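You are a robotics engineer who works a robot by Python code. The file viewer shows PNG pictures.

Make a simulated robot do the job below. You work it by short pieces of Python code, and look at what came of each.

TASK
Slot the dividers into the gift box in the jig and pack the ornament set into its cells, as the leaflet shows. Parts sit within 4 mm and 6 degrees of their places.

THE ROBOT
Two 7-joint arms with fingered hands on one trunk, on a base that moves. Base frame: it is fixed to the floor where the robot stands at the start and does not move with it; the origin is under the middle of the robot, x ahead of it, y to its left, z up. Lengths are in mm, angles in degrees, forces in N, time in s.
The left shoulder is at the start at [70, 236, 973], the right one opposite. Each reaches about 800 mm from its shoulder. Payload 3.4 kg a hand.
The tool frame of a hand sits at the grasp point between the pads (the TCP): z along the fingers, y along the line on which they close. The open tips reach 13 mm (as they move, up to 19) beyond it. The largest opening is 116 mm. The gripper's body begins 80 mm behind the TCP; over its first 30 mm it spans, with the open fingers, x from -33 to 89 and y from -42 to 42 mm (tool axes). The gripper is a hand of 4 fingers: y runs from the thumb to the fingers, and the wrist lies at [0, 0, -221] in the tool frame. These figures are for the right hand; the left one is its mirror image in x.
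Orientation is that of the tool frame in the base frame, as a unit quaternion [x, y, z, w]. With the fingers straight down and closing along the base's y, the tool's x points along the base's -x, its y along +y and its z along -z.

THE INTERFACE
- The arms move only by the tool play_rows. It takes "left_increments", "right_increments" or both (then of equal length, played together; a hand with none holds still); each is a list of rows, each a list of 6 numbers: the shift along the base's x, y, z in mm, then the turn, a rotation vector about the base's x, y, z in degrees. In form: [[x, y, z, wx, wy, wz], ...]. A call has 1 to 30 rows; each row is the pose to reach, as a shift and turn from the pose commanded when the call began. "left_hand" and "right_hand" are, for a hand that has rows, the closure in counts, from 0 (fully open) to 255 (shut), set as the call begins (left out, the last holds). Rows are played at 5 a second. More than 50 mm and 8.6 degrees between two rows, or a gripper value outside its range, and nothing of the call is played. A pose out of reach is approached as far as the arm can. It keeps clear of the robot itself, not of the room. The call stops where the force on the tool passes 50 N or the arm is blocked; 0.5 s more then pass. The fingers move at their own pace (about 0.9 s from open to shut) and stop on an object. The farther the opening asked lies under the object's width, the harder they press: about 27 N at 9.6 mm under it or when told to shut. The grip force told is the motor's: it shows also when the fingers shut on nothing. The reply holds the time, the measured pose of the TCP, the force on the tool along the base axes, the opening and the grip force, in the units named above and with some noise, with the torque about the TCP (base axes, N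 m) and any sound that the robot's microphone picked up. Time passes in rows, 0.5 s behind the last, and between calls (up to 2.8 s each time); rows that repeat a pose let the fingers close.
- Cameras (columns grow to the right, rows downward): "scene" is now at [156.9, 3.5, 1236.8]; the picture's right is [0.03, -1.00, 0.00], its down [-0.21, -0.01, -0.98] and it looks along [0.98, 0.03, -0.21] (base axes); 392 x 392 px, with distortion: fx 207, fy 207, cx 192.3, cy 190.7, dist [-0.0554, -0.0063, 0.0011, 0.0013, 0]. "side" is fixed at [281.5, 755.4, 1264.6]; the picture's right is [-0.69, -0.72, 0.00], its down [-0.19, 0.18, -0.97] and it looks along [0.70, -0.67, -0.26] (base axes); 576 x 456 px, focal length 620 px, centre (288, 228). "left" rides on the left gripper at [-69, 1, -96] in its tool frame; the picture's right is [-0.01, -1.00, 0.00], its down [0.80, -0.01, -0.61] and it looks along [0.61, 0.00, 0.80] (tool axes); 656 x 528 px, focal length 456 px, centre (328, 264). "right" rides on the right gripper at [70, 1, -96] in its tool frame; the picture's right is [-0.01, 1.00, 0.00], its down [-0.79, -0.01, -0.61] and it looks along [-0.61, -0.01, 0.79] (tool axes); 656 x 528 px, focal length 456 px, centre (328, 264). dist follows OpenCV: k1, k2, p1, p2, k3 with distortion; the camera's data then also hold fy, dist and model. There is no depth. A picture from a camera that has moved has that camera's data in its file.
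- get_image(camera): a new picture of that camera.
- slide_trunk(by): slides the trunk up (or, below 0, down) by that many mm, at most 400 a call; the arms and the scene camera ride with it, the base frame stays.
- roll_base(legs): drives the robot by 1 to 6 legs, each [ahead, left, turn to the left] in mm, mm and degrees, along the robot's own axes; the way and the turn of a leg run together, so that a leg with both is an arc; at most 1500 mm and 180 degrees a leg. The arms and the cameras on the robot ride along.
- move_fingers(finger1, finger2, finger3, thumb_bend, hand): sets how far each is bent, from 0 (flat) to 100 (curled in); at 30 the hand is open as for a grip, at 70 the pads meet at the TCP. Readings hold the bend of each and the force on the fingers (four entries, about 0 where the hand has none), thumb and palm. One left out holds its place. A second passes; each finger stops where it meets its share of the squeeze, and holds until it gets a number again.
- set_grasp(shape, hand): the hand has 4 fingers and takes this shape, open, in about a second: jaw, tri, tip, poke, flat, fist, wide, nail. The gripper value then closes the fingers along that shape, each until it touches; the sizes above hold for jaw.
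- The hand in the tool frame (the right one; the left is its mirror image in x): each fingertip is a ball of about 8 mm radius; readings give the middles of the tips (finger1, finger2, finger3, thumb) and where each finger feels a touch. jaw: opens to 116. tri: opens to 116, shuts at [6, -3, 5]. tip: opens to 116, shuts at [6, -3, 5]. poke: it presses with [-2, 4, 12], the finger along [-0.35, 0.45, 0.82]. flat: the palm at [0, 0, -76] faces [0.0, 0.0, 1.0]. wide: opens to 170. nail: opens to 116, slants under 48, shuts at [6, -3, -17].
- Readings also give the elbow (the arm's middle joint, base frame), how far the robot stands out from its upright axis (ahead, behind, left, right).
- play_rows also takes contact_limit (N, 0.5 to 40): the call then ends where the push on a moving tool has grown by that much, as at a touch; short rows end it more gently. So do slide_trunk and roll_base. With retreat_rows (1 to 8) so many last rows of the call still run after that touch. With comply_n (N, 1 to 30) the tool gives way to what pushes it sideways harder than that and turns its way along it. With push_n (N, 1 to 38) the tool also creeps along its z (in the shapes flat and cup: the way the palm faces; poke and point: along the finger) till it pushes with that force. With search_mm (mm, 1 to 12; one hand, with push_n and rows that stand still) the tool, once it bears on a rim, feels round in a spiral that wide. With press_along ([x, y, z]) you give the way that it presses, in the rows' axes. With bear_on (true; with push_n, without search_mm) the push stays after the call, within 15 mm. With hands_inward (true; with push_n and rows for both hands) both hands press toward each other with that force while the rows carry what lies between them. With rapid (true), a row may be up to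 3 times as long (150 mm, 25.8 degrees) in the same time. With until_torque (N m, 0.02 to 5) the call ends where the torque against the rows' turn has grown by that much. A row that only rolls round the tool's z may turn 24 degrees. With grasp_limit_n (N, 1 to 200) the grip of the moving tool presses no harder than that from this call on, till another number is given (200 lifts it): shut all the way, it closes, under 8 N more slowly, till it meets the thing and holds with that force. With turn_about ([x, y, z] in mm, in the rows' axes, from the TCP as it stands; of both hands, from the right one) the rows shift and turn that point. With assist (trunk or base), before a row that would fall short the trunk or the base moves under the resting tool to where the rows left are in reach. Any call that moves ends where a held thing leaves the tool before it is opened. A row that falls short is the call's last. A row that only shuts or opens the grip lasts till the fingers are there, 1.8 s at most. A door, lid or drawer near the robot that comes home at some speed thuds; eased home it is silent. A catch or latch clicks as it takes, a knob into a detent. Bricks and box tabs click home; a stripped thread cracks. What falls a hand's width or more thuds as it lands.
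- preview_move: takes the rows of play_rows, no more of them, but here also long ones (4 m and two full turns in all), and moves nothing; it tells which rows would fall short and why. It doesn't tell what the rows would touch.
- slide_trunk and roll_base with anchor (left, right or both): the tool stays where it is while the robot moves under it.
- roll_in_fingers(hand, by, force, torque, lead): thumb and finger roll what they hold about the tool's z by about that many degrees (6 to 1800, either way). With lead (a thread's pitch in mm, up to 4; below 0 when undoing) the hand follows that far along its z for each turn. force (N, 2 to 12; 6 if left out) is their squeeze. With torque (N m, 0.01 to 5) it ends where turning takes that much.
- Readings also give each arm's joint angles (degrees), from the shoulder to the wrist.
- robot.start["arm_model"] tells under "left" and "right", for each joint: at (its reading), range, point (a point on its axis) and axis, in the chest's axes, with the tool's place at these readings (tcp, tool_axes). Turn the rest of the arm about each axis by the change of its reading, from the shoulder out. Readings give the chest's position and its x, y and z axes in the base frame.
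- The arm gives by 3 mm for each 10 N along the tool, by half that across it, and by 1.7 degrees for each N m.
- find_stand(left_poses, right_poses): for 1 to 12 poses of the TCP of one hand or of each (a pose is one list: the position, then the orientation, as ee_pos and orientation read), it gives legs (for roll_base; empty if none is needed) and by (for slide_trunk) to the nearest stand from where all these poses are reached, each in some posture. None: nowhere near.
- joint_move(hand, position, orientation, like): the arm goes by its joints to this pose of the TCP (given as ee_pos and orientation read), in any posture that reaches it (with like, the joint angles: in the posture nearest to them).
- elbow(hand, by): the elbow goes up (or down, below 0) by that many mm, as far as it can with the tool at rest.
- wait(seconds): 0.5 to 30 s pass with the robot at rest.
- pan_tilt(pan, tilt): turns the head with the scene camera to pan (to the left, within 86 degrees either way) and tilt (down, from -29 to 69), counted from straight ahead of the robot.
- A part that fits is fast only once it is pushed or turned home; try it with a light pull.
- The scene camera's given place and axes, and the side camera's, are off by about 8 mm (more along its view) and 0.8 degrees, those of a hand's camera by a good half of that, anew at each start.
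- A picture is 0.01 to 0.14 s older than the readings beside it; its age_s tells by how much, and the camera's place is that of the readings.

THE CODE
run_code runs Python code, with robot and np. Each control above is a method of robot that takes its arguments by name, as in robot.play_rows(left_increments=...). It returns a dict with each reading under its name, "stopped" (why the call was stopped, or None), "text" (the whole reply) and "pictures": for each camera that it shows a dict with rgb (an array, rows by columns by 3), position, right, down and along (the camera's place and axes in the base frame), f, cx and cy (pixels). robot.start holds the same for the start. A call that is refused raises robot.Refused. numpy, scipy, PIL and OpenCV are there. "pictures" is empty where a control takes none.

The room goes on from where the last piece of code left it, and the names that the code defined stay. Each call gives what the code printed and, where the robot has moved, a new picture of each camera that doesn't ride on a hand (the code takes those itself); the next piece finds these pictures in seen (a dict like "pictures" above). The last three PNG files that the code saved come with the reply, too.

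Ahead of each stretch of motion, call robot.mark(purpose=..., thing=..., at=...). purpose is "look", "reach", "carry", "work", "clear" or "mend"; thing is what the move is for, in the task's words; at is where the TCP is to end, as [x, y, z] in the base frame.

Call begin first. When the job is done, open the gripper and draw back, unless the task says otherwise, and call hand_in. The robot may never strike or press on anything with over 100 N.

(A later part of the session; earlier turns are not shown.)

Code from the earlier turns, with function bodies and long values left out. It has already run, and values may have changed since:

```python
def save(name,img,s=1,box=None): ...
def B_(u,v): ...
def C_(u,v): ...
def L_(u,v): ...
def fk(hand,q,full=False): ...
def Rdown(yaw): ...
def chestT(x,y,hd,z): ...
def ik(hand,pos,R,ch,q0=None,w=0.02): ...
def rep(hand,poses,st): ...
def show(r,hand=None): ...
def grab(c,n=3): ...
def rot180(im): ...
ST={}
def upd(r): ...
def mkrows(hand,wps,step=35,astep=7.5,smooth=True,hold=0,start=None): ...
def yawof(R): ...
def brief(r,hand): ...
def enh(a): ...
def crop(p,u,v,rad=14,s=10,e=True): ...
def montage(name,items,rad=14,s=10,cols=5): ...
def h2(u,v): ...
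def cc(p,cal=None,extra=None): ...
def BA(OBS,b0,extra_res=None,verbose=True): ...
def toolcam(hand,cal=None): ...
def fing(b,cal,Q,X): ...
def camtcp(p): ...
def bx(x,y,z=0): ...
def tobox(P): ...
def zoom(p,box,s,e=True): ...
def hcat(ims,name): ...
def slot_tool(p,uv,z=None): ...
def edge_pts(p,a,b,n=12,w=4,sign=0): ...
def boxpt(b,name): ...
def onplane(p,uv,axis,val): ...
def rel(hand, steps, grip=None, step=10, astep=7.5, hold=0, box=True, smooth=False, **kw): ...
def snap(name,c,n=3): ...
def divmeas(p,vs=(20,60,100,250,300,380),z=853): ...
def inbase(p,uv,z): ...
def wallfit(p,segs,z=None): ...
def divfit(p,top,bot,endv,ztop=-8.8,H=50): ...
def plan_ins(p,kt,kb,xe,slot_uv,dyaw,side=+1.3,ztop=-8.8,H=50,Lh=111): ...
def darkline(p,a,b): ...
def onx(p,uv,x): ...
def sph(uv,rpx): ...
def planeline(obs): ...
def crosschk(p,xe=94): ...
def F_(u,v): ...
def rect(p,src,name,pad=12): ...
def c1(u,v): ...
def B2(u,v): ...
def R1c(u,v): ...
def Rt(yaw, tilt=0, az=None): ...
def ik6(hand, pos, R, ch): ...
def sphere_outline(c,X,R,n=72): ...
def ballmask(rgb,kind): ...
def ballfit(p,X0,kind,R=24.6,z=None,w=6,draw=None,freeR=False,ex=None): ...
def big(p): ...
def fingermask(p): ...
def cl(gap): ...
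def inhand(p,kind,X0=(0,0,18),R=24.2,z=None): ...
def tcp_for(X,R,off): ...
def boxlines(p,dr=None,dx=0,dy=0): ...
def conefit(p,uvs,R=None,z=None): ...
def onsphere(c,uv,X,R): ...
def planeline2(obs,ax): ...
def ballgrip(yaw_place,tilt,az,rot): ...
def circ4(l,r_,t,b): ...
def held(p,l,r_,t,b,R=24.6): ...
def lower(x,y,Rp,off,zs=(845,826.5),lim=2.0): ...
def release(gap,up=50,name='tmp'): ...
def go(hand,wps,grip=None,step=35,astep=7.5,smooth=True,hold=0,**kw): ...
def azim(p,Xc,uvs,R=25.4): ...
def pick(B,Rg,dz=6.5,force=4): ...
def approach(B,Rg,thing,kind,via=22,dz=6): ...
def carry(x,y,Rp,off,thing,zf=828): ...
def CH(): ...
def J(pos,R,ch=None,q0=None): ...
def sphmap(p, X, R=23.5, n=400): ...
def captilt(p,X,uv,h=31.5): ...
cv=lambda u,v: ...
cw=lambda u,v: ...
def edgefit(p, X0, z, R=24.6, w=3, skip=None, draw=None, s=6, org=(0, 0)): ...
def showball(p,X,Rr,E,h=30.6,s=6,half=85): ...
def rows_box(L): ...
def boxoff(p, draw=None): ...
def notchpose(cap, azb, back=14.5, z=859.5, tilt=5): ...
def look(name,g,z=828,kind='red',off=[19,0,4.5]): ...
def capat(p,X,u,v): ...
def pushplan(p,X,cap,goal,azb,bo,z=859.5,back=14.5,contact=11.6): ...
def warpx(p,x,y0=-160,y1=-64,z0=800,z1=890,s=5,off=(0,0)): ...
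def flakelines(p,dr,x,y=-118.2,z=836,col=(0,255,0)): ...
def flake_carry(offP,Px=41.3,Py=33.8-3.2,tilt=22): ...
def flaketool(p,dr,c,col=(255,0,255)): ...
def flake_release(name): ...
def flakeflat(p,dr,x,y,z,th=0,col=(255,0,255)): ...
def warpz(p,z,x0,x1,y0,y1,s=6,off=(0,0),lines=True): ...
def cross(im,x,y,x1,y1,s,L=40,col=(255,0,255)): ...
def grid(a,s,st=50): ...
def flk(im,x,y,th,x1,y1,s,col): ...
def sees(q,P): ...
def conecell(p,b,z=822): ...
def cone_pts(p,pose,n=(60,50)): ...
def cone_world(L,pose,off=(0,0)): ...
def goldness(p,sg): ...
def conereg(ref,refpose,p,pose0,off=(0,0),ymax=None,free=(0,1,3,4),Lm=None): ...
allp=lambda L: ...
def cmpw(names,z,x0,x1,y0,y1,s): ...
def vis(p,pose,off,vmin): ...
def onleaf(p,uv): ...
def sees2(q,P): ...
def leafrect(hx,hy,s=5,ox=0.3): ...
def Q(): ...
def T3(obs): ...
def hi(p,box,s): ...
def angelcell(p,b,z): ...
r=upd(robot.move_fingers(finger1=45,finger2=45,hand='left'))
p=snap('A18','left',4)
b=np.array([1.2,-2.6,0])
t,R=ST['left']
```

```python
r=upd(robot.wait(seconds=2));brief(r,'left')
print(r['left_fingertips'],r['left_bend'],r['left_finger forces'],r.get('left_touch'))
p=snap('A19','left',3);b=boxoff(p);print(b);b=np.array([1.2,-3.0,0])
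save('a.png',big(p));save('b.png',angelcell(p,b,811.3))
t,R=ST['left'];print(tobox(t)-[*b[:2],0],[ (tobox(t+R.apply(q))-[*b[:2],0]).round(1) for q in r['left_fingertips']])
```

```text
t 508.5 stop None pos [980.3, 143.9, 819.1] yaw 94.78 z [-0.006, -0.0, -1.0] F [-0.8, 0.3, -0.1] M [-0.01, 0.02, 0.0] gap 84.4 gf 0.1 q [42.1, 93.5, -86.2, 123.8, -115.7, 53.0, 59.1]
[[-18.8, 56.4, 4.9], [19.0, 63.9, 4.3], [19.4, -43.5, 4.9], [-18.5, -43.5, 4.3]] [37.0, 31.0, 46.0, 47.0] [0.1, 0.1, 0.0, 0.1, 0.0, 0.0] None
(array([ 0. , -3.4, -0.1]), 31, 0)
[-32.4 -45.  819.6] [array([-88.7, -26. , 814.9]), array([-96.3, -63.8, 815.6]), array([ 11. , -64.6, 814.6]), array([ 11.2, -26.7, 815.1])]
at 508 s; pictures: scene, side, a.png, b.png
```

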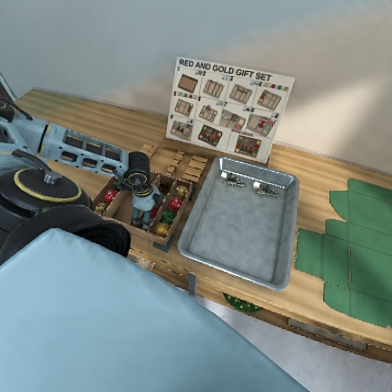

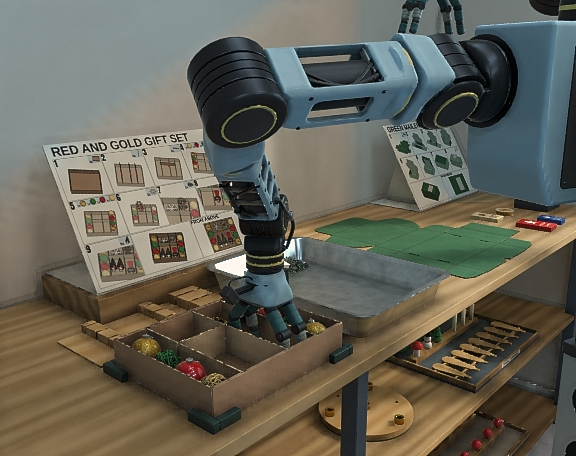

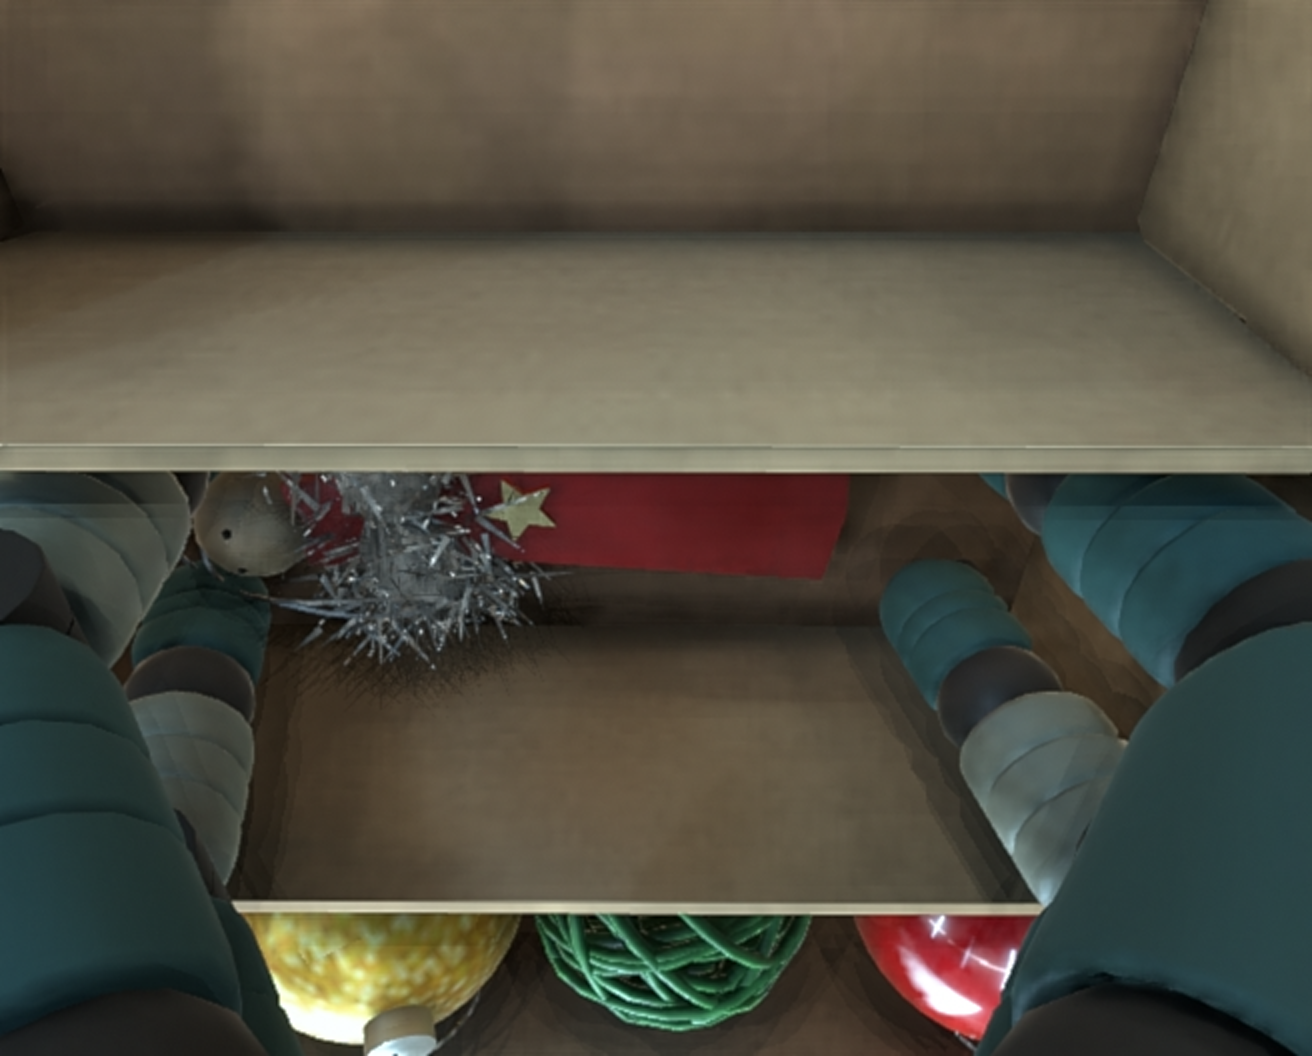

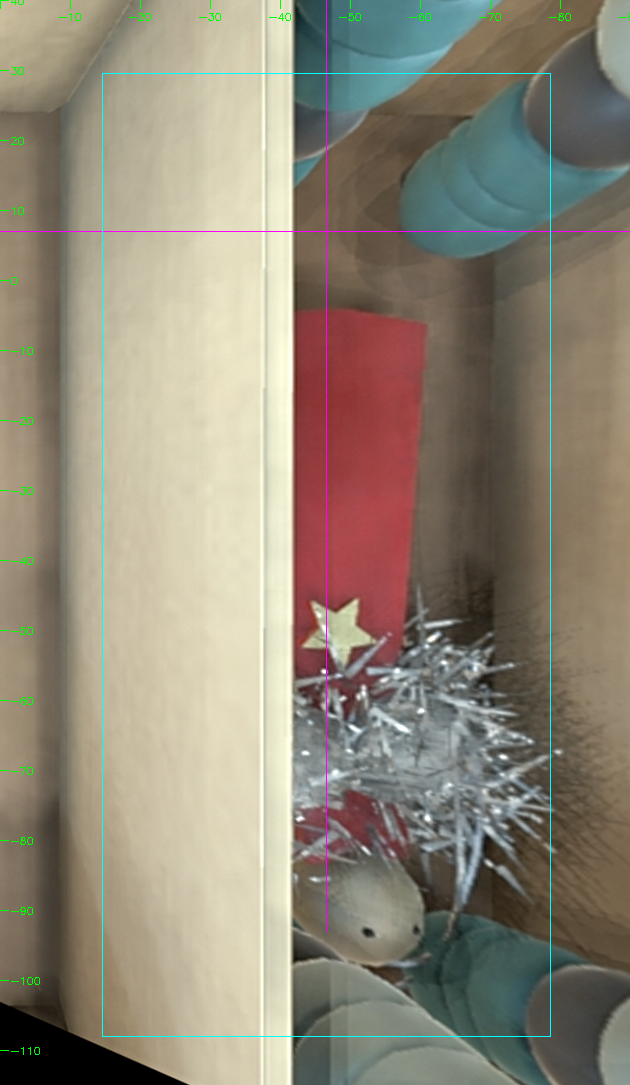

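```python
r=upd(robot.move_fingers(finger1=38,finger2=45,hand='left'));brief(r,'left')
print(r['left_fingertips'],r['left_bend'],r['left_finger forces'],r.get('left_touch'))
p=snap('A20','left',3);b=np.array([1.2,-3.0,0])
save('a.png',big(p))
```

```text
t 509.5 stop None pos [980.3, 143.9, 819.1] yaw 94.78 z [-0.006, -0.0, -1.0] F [0.2, 0.1, -0.3] M [0.01, 0.0, 0.02] gap 82.6 gf 0.1 q [42.1, 93.5, -86.2, 123.8, -115.7, 53.0, 59.1]
[[-18.6, 54.0, 5.6], [19.0, 63.9, 4.3], [19.4, -43.5, 4.9], [-18.5, -43.5, 4.3]] [38.0, 31.0, 46.0, 47.0] [0.0, 0.1, 0.0, 0.0, 0.1, 0.0] None
at 510 s; pictures: scene, side, a.png
```

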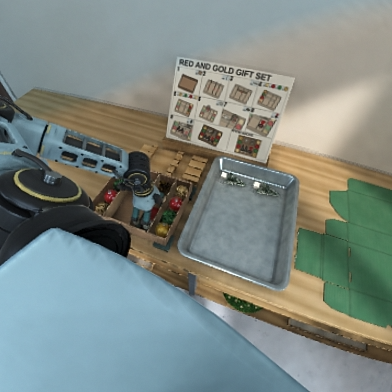

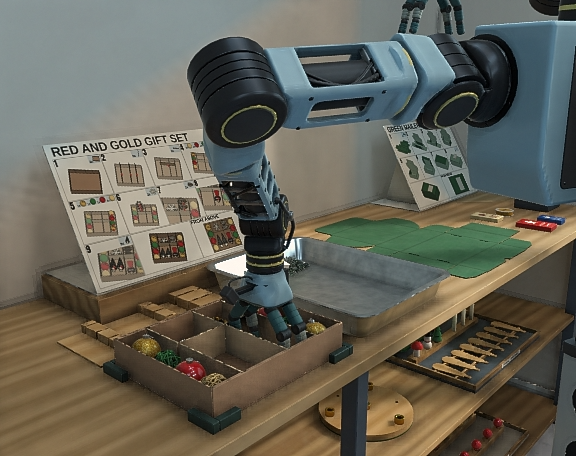

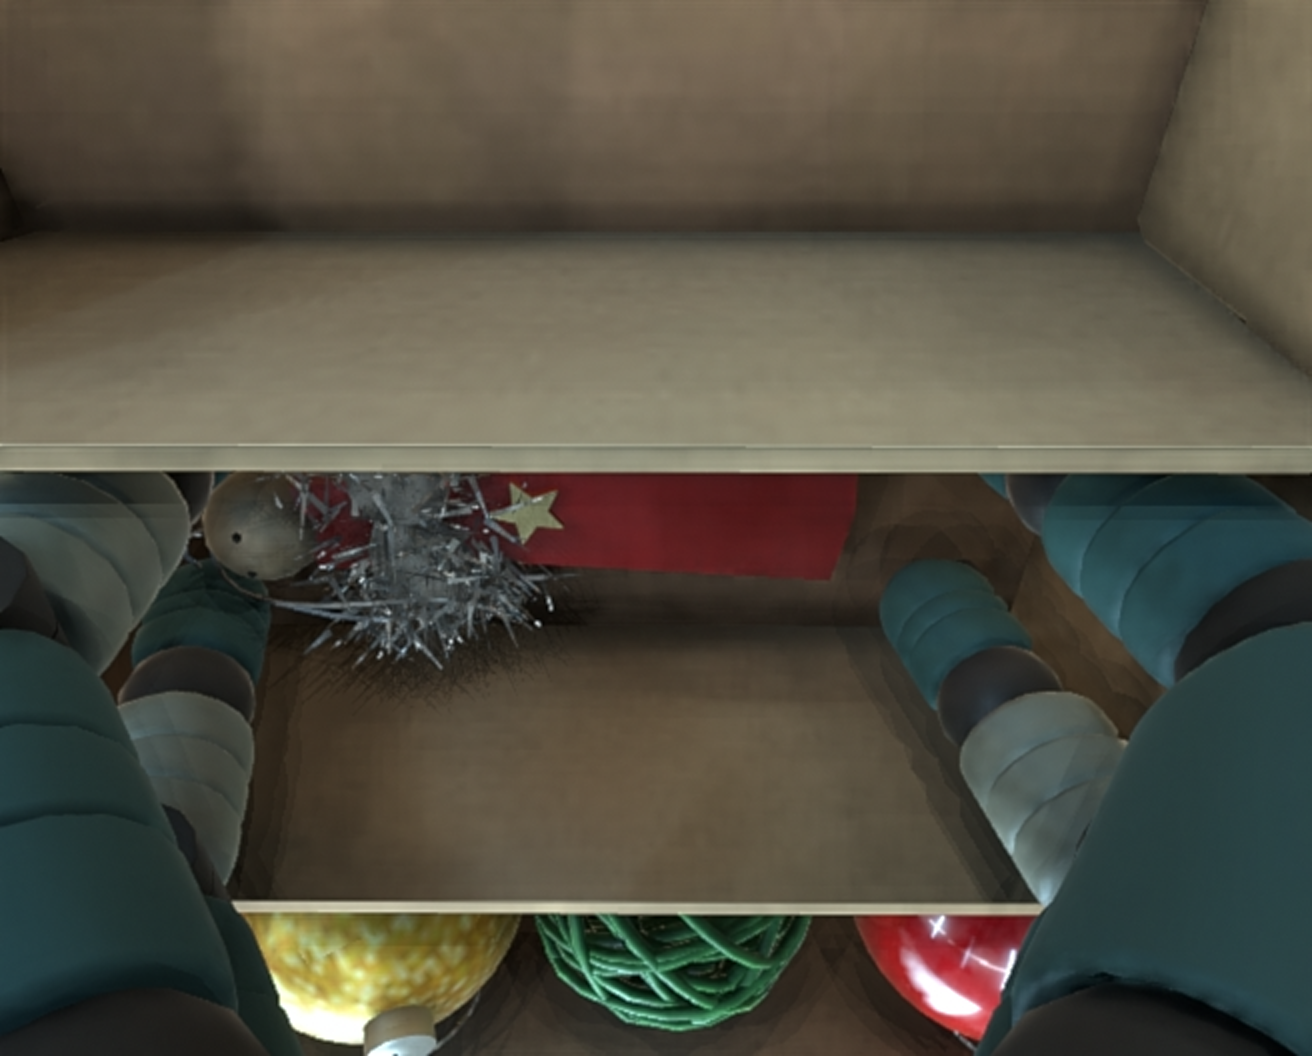

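```python
r=upd(robot.play_rows(left_increments=[[0,0,0,0,0,0]],grasp_limit_n=6))
print(r['left_fingertips'],r['left_bend'],r['left_finger forces'],r.get('left_touch'))
r=upd(robot.move_fingers(finger2=39,hand='left'));brief(r,'left')
print(r['left_fingertips'],r['left_bend'],r['left_finger forces'],r.get('left_touch'))
p=snap('A21','left',3);b=np.array([1.2,-3.0,0])
save('a.png',big(p))
```

```text
[[-18.6, 54.0, 5.6], [19.0, 63.9, 4.3], [19.4, -43.5, 4.9], [-18.5, -43.5, 4.3]] [38.0, 31.0, 46.0, 47.0] [0.0, 0.1, 0.0, 0.1, 0.0, 0.1] None
t 511.3 stop None pos [980.3, 143.8, 819.1] yaw 94.78 z [-0.006, -0.0, -1.0] F [-0.1, -0.7, -1.0] M [0.02, 0.01, -0.01] gap 82.7 gf 0.0 q [42.1, 93.5, -86.2, 123.8, -115.7, 53.0, 59.1]
[[-18.6, 54.0, 5.6], [18.6, 61.3, 4.4], [19.4, -43.5, 4.9], [-18.5, -43.5, 4.3]] [38.0, 34.0, 46.0, 47.0] [0.0, 0.0, 0.1, 0.0, 0.1, 0.0] None
at 511 s; pictures: scene, side, a.png
```

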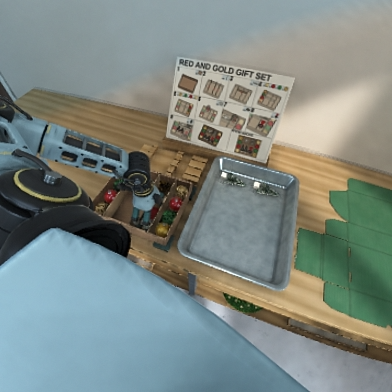

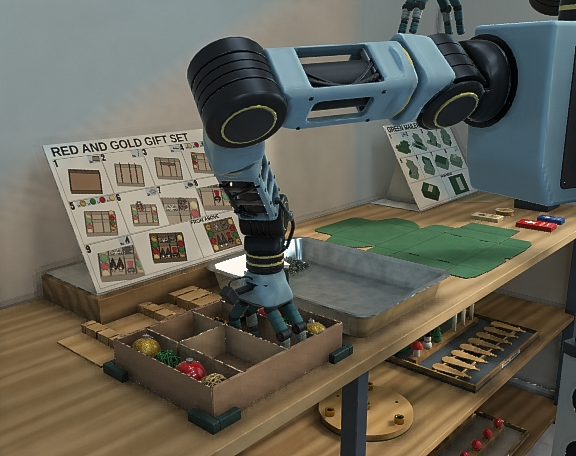

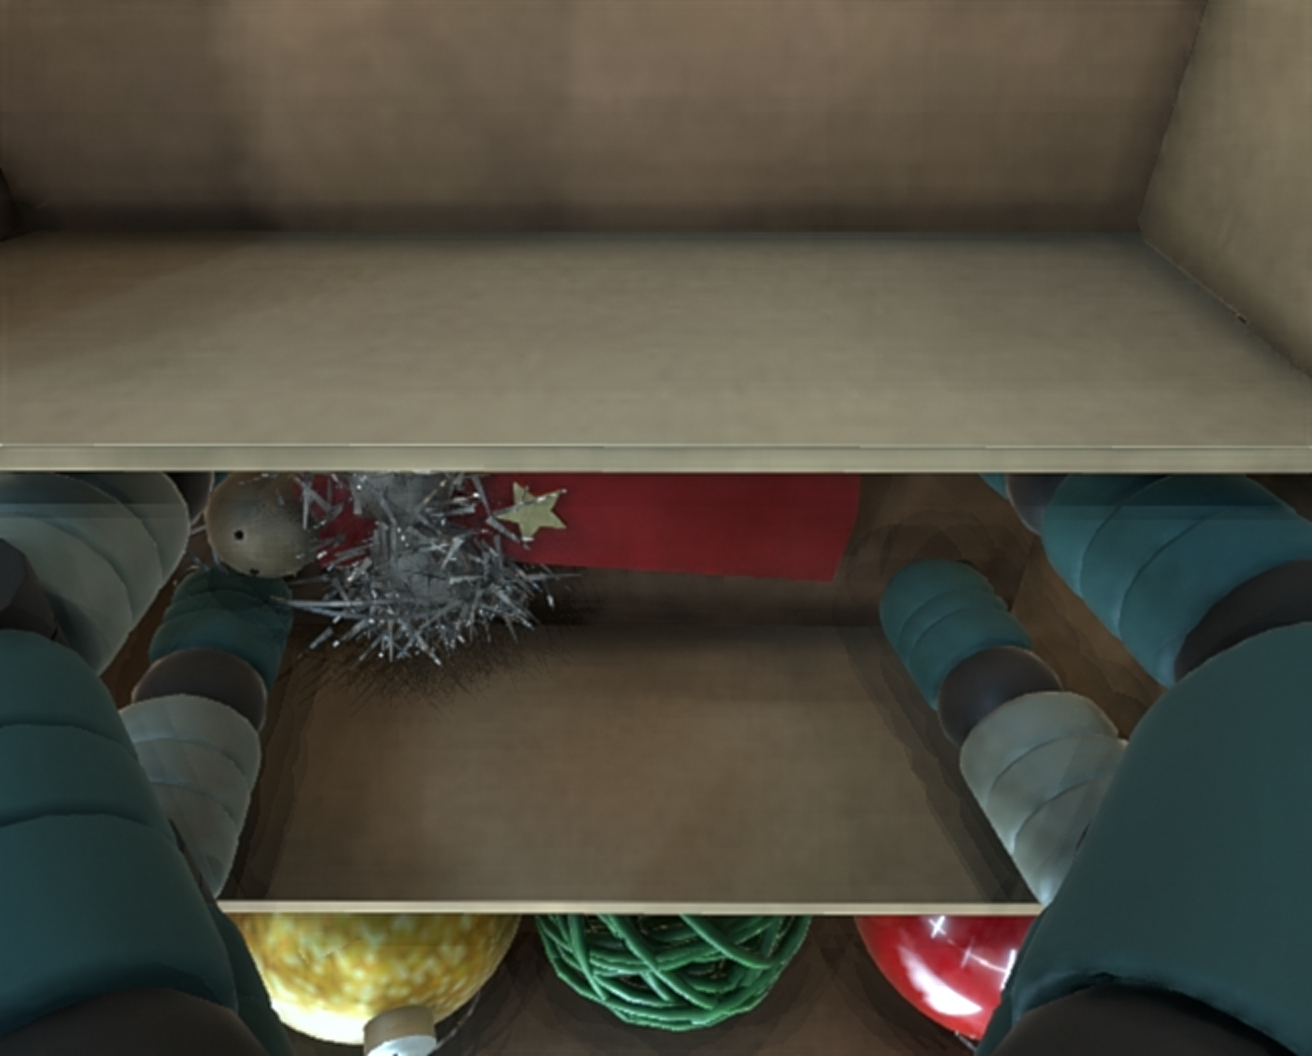

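```python
r=upd(robot.wait(seconds=1.5))
print(r['left_fingertips'],r['left_bend'],r['left_finger forces'],r.get('left_touch'))
p=snap('A22','left',2);save('c.png',big(p))
if abs(r['left_fingertips'][0][1]-r['left_fingertips'][1][1])<4:
    r=upd(robot.move_fingers(finger1=45,finger2=45,hand='left'))
    print(r['left_fingertips'],r['left_bend'],r['left_finger forces'],r.get('left_touch'))
    r=upd(robot.wait(seconds=1.5))
    print(r['left_fingertips'],r['left_bend'],r['left_finger forces'],r.get('left_touch'))
p=snap('A23','left',3);b=np.array([1.2,-3.0,0])
save('a.png',big(p));save('b.png',angelcell(p,b,811.3))
```

```text
[[-18.6, 54.0, 5.6], [19.5, 56.9, 4.5], [19.4, -43.5, 4.9], [-18.5, -43.5, 4.3]] [38.0, 36.0, 46.0, 47.0] [0.0, 0.1, 0.0, 0.0, 0.1, 0.1] None
[[-19.5, 48.6, 5.9], [18.7, 51.9, 6.2], [19.4, -43.5, 4.9], [-18.5, -43.5, 4.3]] [42.0, 40.0, 46.0, 47.0] [0.0, 0.1, 0.1, 0.1, 0.1, 0.0] None
[[-19.5, 48.6, 5.9], [18.6, 48.2, 5.3], [19.4, -43.5, 4.9], [-18.5, -43.5, 4.3]] [42.0, 42.0, 46.0, 47.0] [0.0, 0.0, 0.1, 0.0, 0.0, 0.0] None
at 516 s; pictures: scene, side, c.png, a.png, b.png
```

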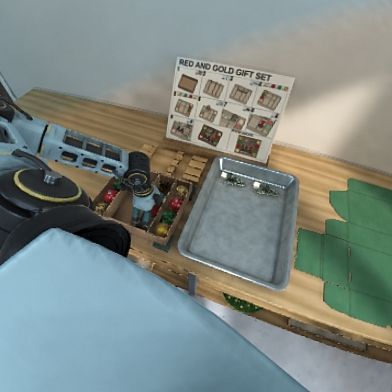

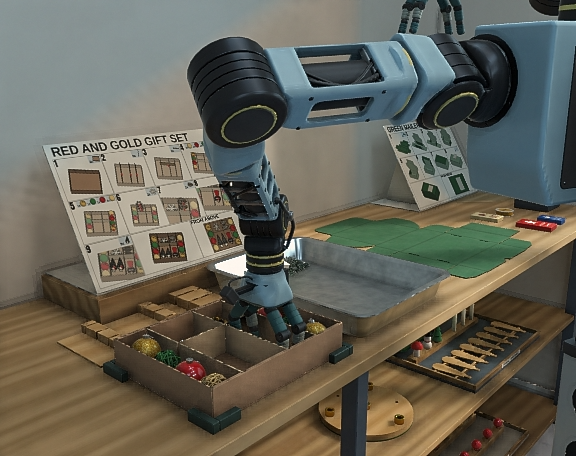

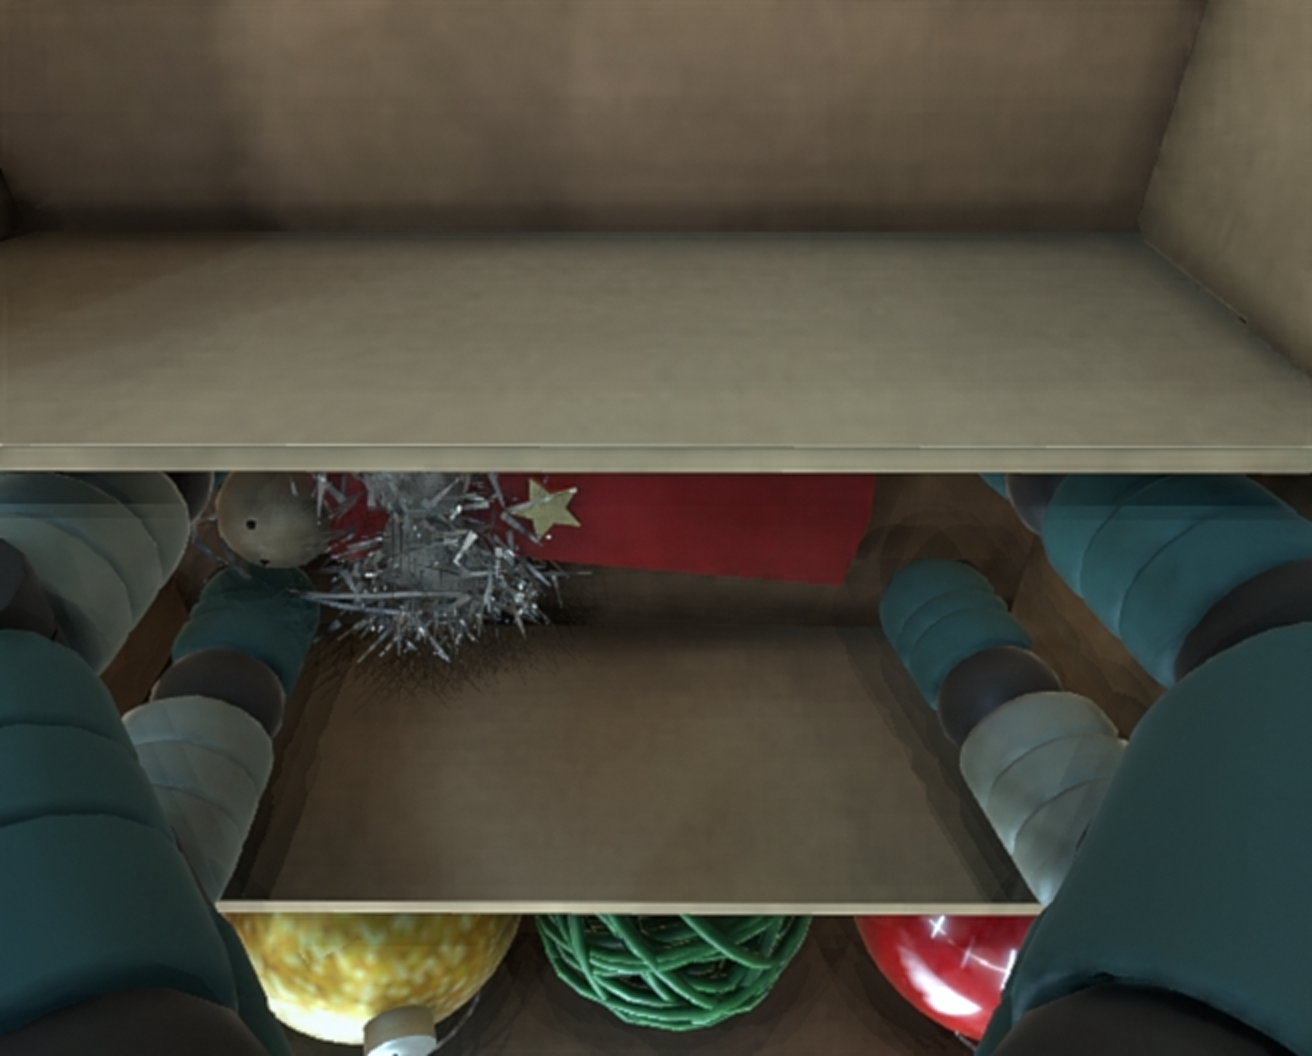

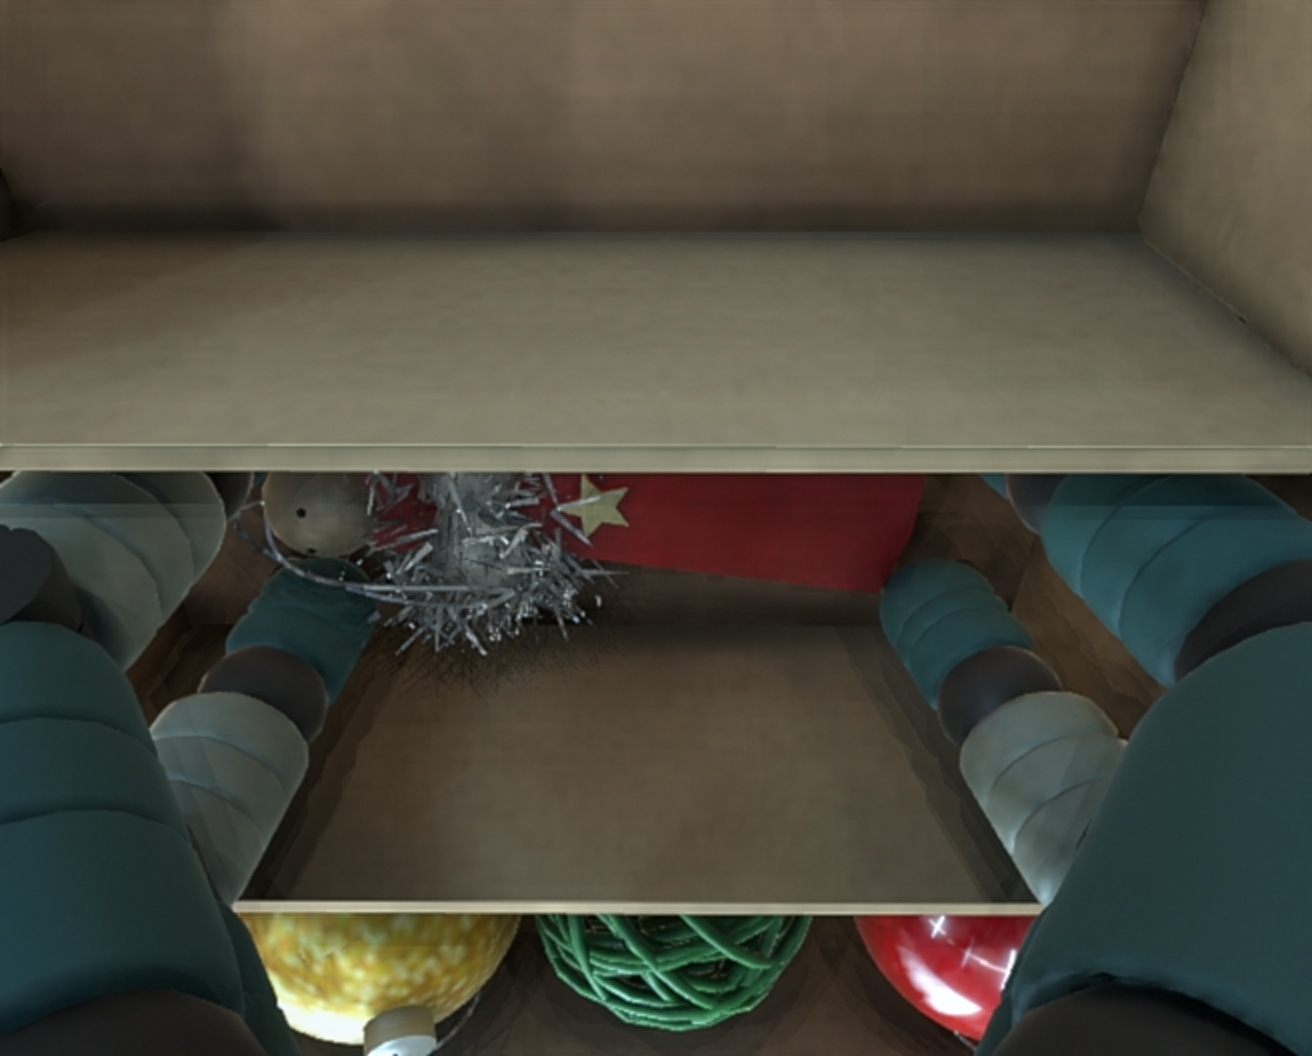

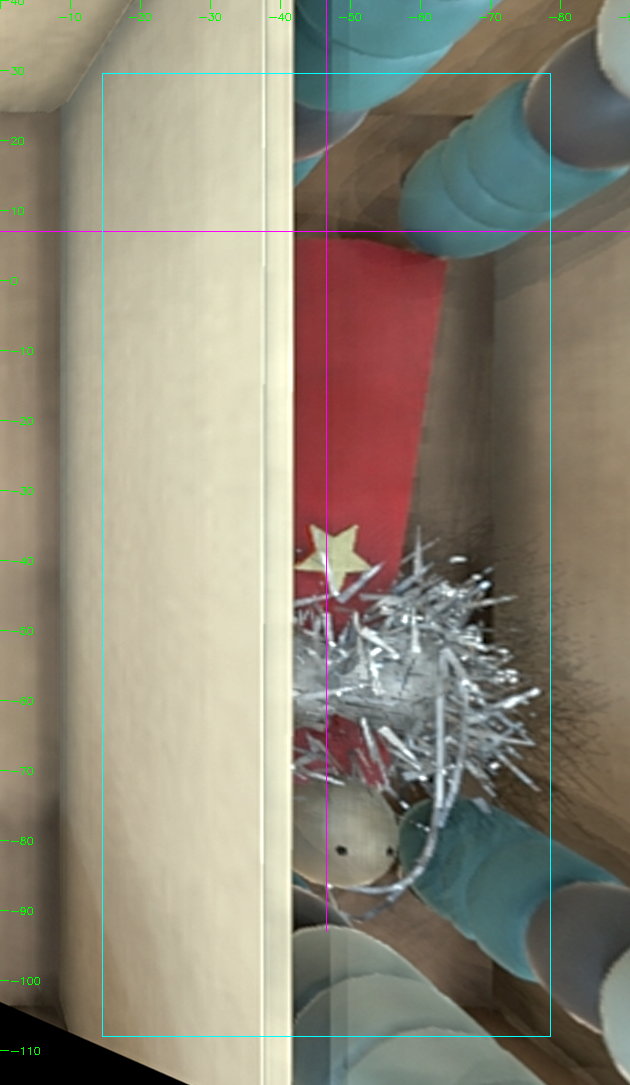

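```python
p=snap('A24','left',4);b=boxoff(p);print(b);b=np.array([1.2,-3.3,0])
save('a.png',big(p))
im=np.hstack([angelcell(p,b,808),angelcell(p,b,815)]);save('b.png',im)
print(tobox(ST['left'][0]))
```

```text
(array([ 0. , -3.3, -0.1]), 31, 0)
[-31.2 -48.  819.6]
at 516 s; pictures: a.png, b.png
```

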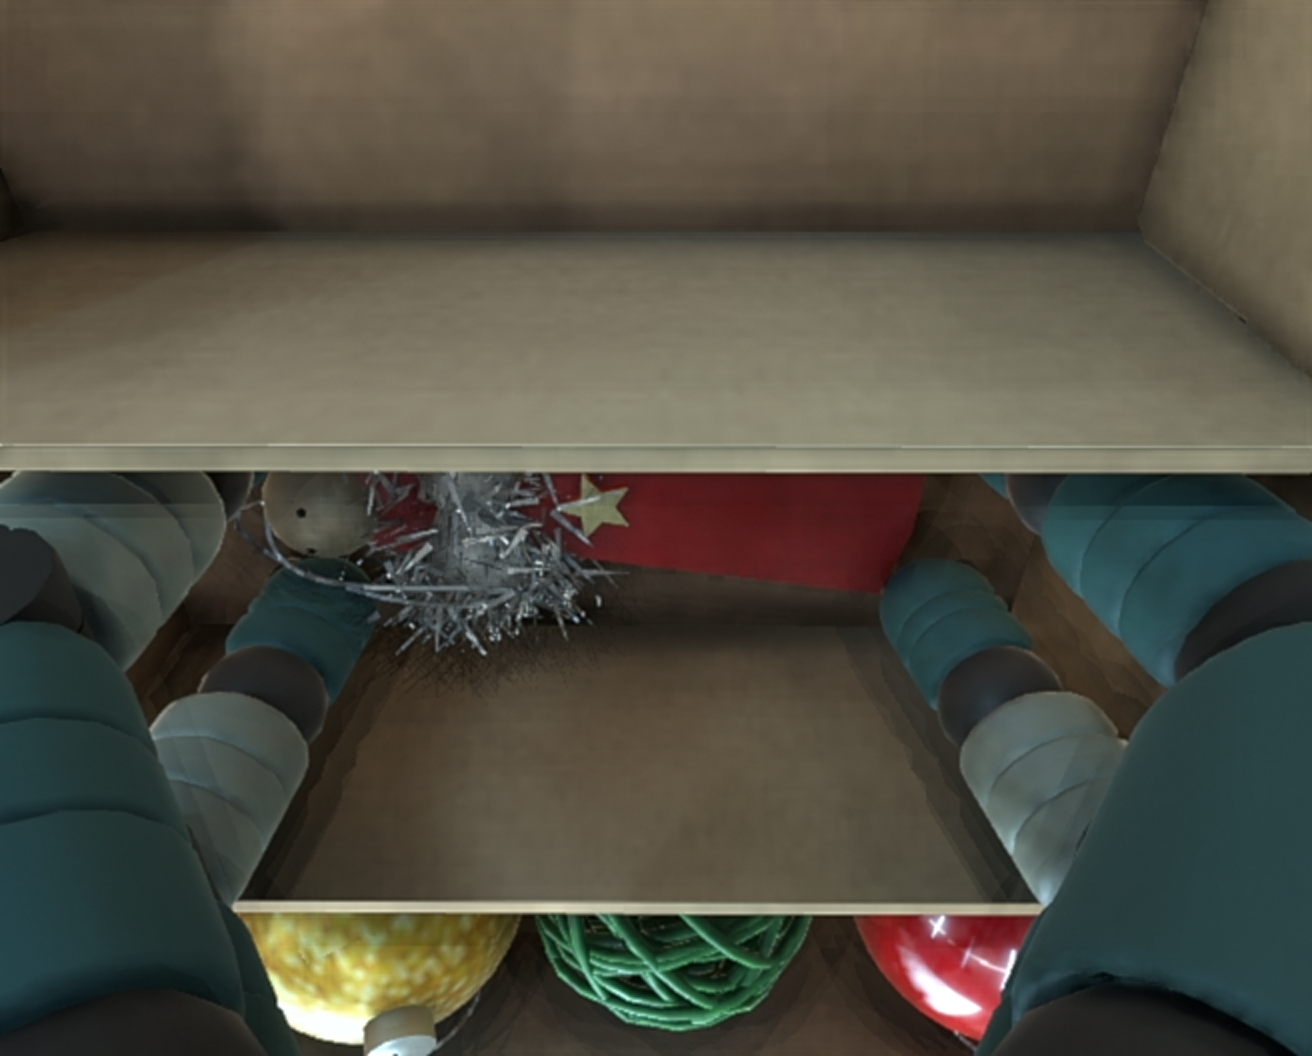

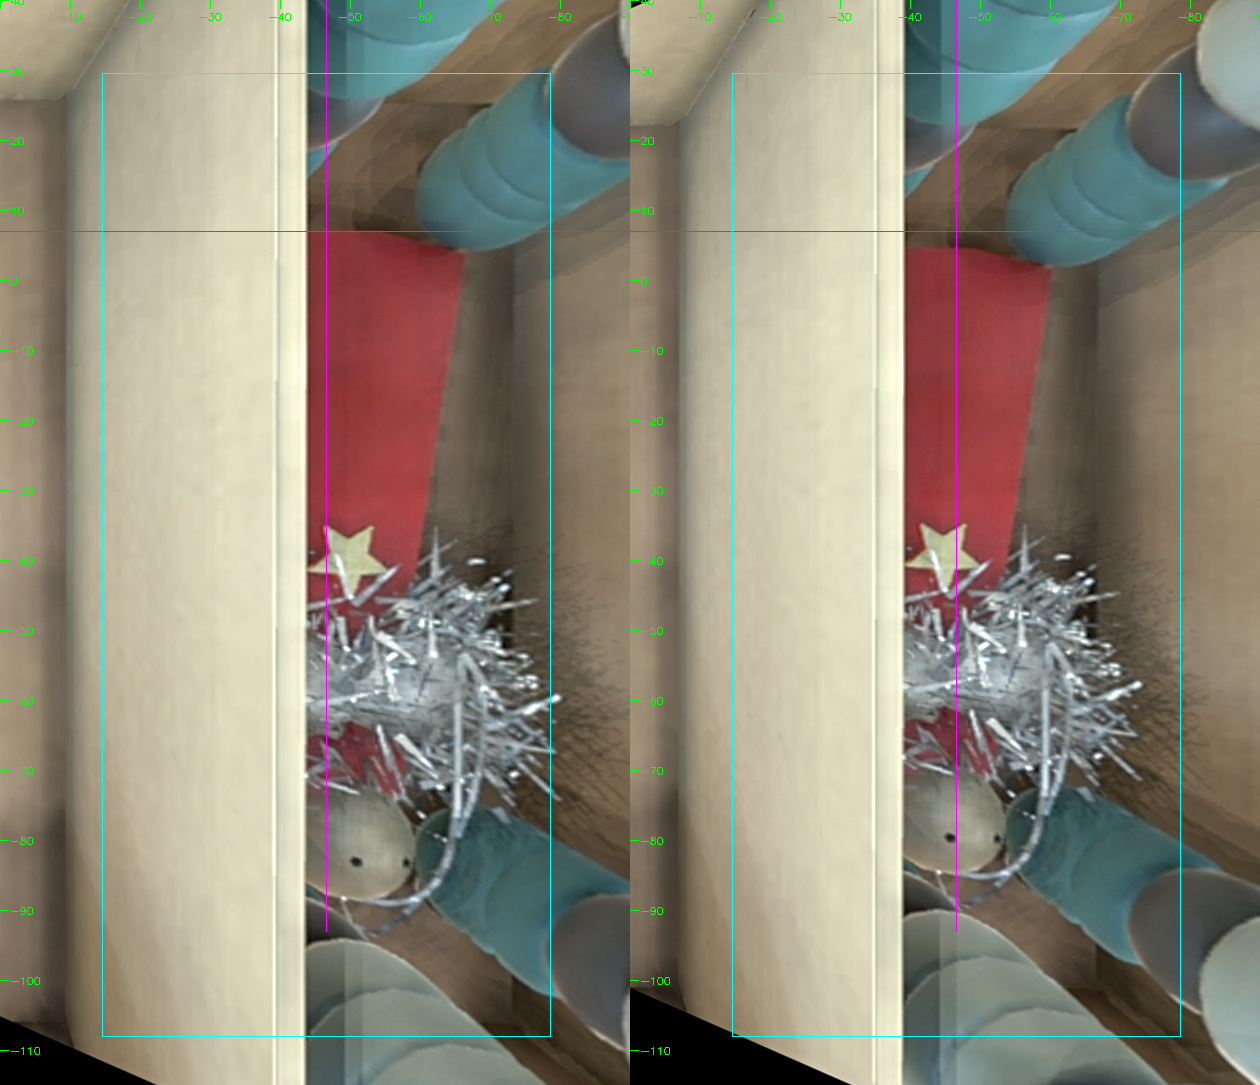

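```python
robot.mark(purpose='clear',thing='angel',at=bx(-31,-48,890).tolist())
r=upd(robot.move_fingers(finger1=38,finger2=38,hand='left'))
print(r['left_fingertips'],r['left_bend'],r['left_finger forces'],r.get('left_touch'))
r=rel('left',[(0.4,0,6),(0.4,0,14),(0.4,0,26),(0.4,0,42),(0.4,0,58),(0.4,0,70)],step=20)
print(r['left_fingertips'],r['left_bend'],r['left_finger forces'],r.get('left_touch'))
p=snap('A25','left',4);b=boxoff(p);print(b);b=b[0]
save('a.png',big(p))
im=np.hstack([angelcell(p,b,811.3),angelcell(p,b,803.3)]);save('b.png',im)
```

```text
[[-18.1, 53.4, 5.5], [19.9, 54.1, 4.7], [19.4, -43.5, 4.9], [-18.5, -43.5, 4.3]] [38.0, 38.0, 46.0, 47.0] [0.0, 0.0, 0.0, 0.1, 0.0, 0.0] None
t 518.0 stop None pos [982.1, 145.5, 888.9] yaw 94.78 z [-0.006, -0.0, -1.0] F [-0.2, 0.0, 0.0] M [0.0, 0.02, 0.02] gap 82.7 gf 0.0 q [51.0, 102.8, -83.8, 132.3, -106.4, 61.1, 54.1]
    ["left joints allow a turn about the tool's z of: [220.0, -110.0]"]
   box [-28.6 -46.1 888.9]
[[-18.1, 53.4, 5.5], [19.9, 54.1, 4.7], [19.4, -43.5, 4.9], [-18.5, -43.5, 4.3]] [38.0, 38.0, 46.0, 47.0] [0.0, 0.0, 0.1, 0.0, 0.0, 0.0] None
(array([ 0.9, -2.5,  0. ]), 44, 8)
at 518 s; pictures: scene, side, a.png, b.png
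```

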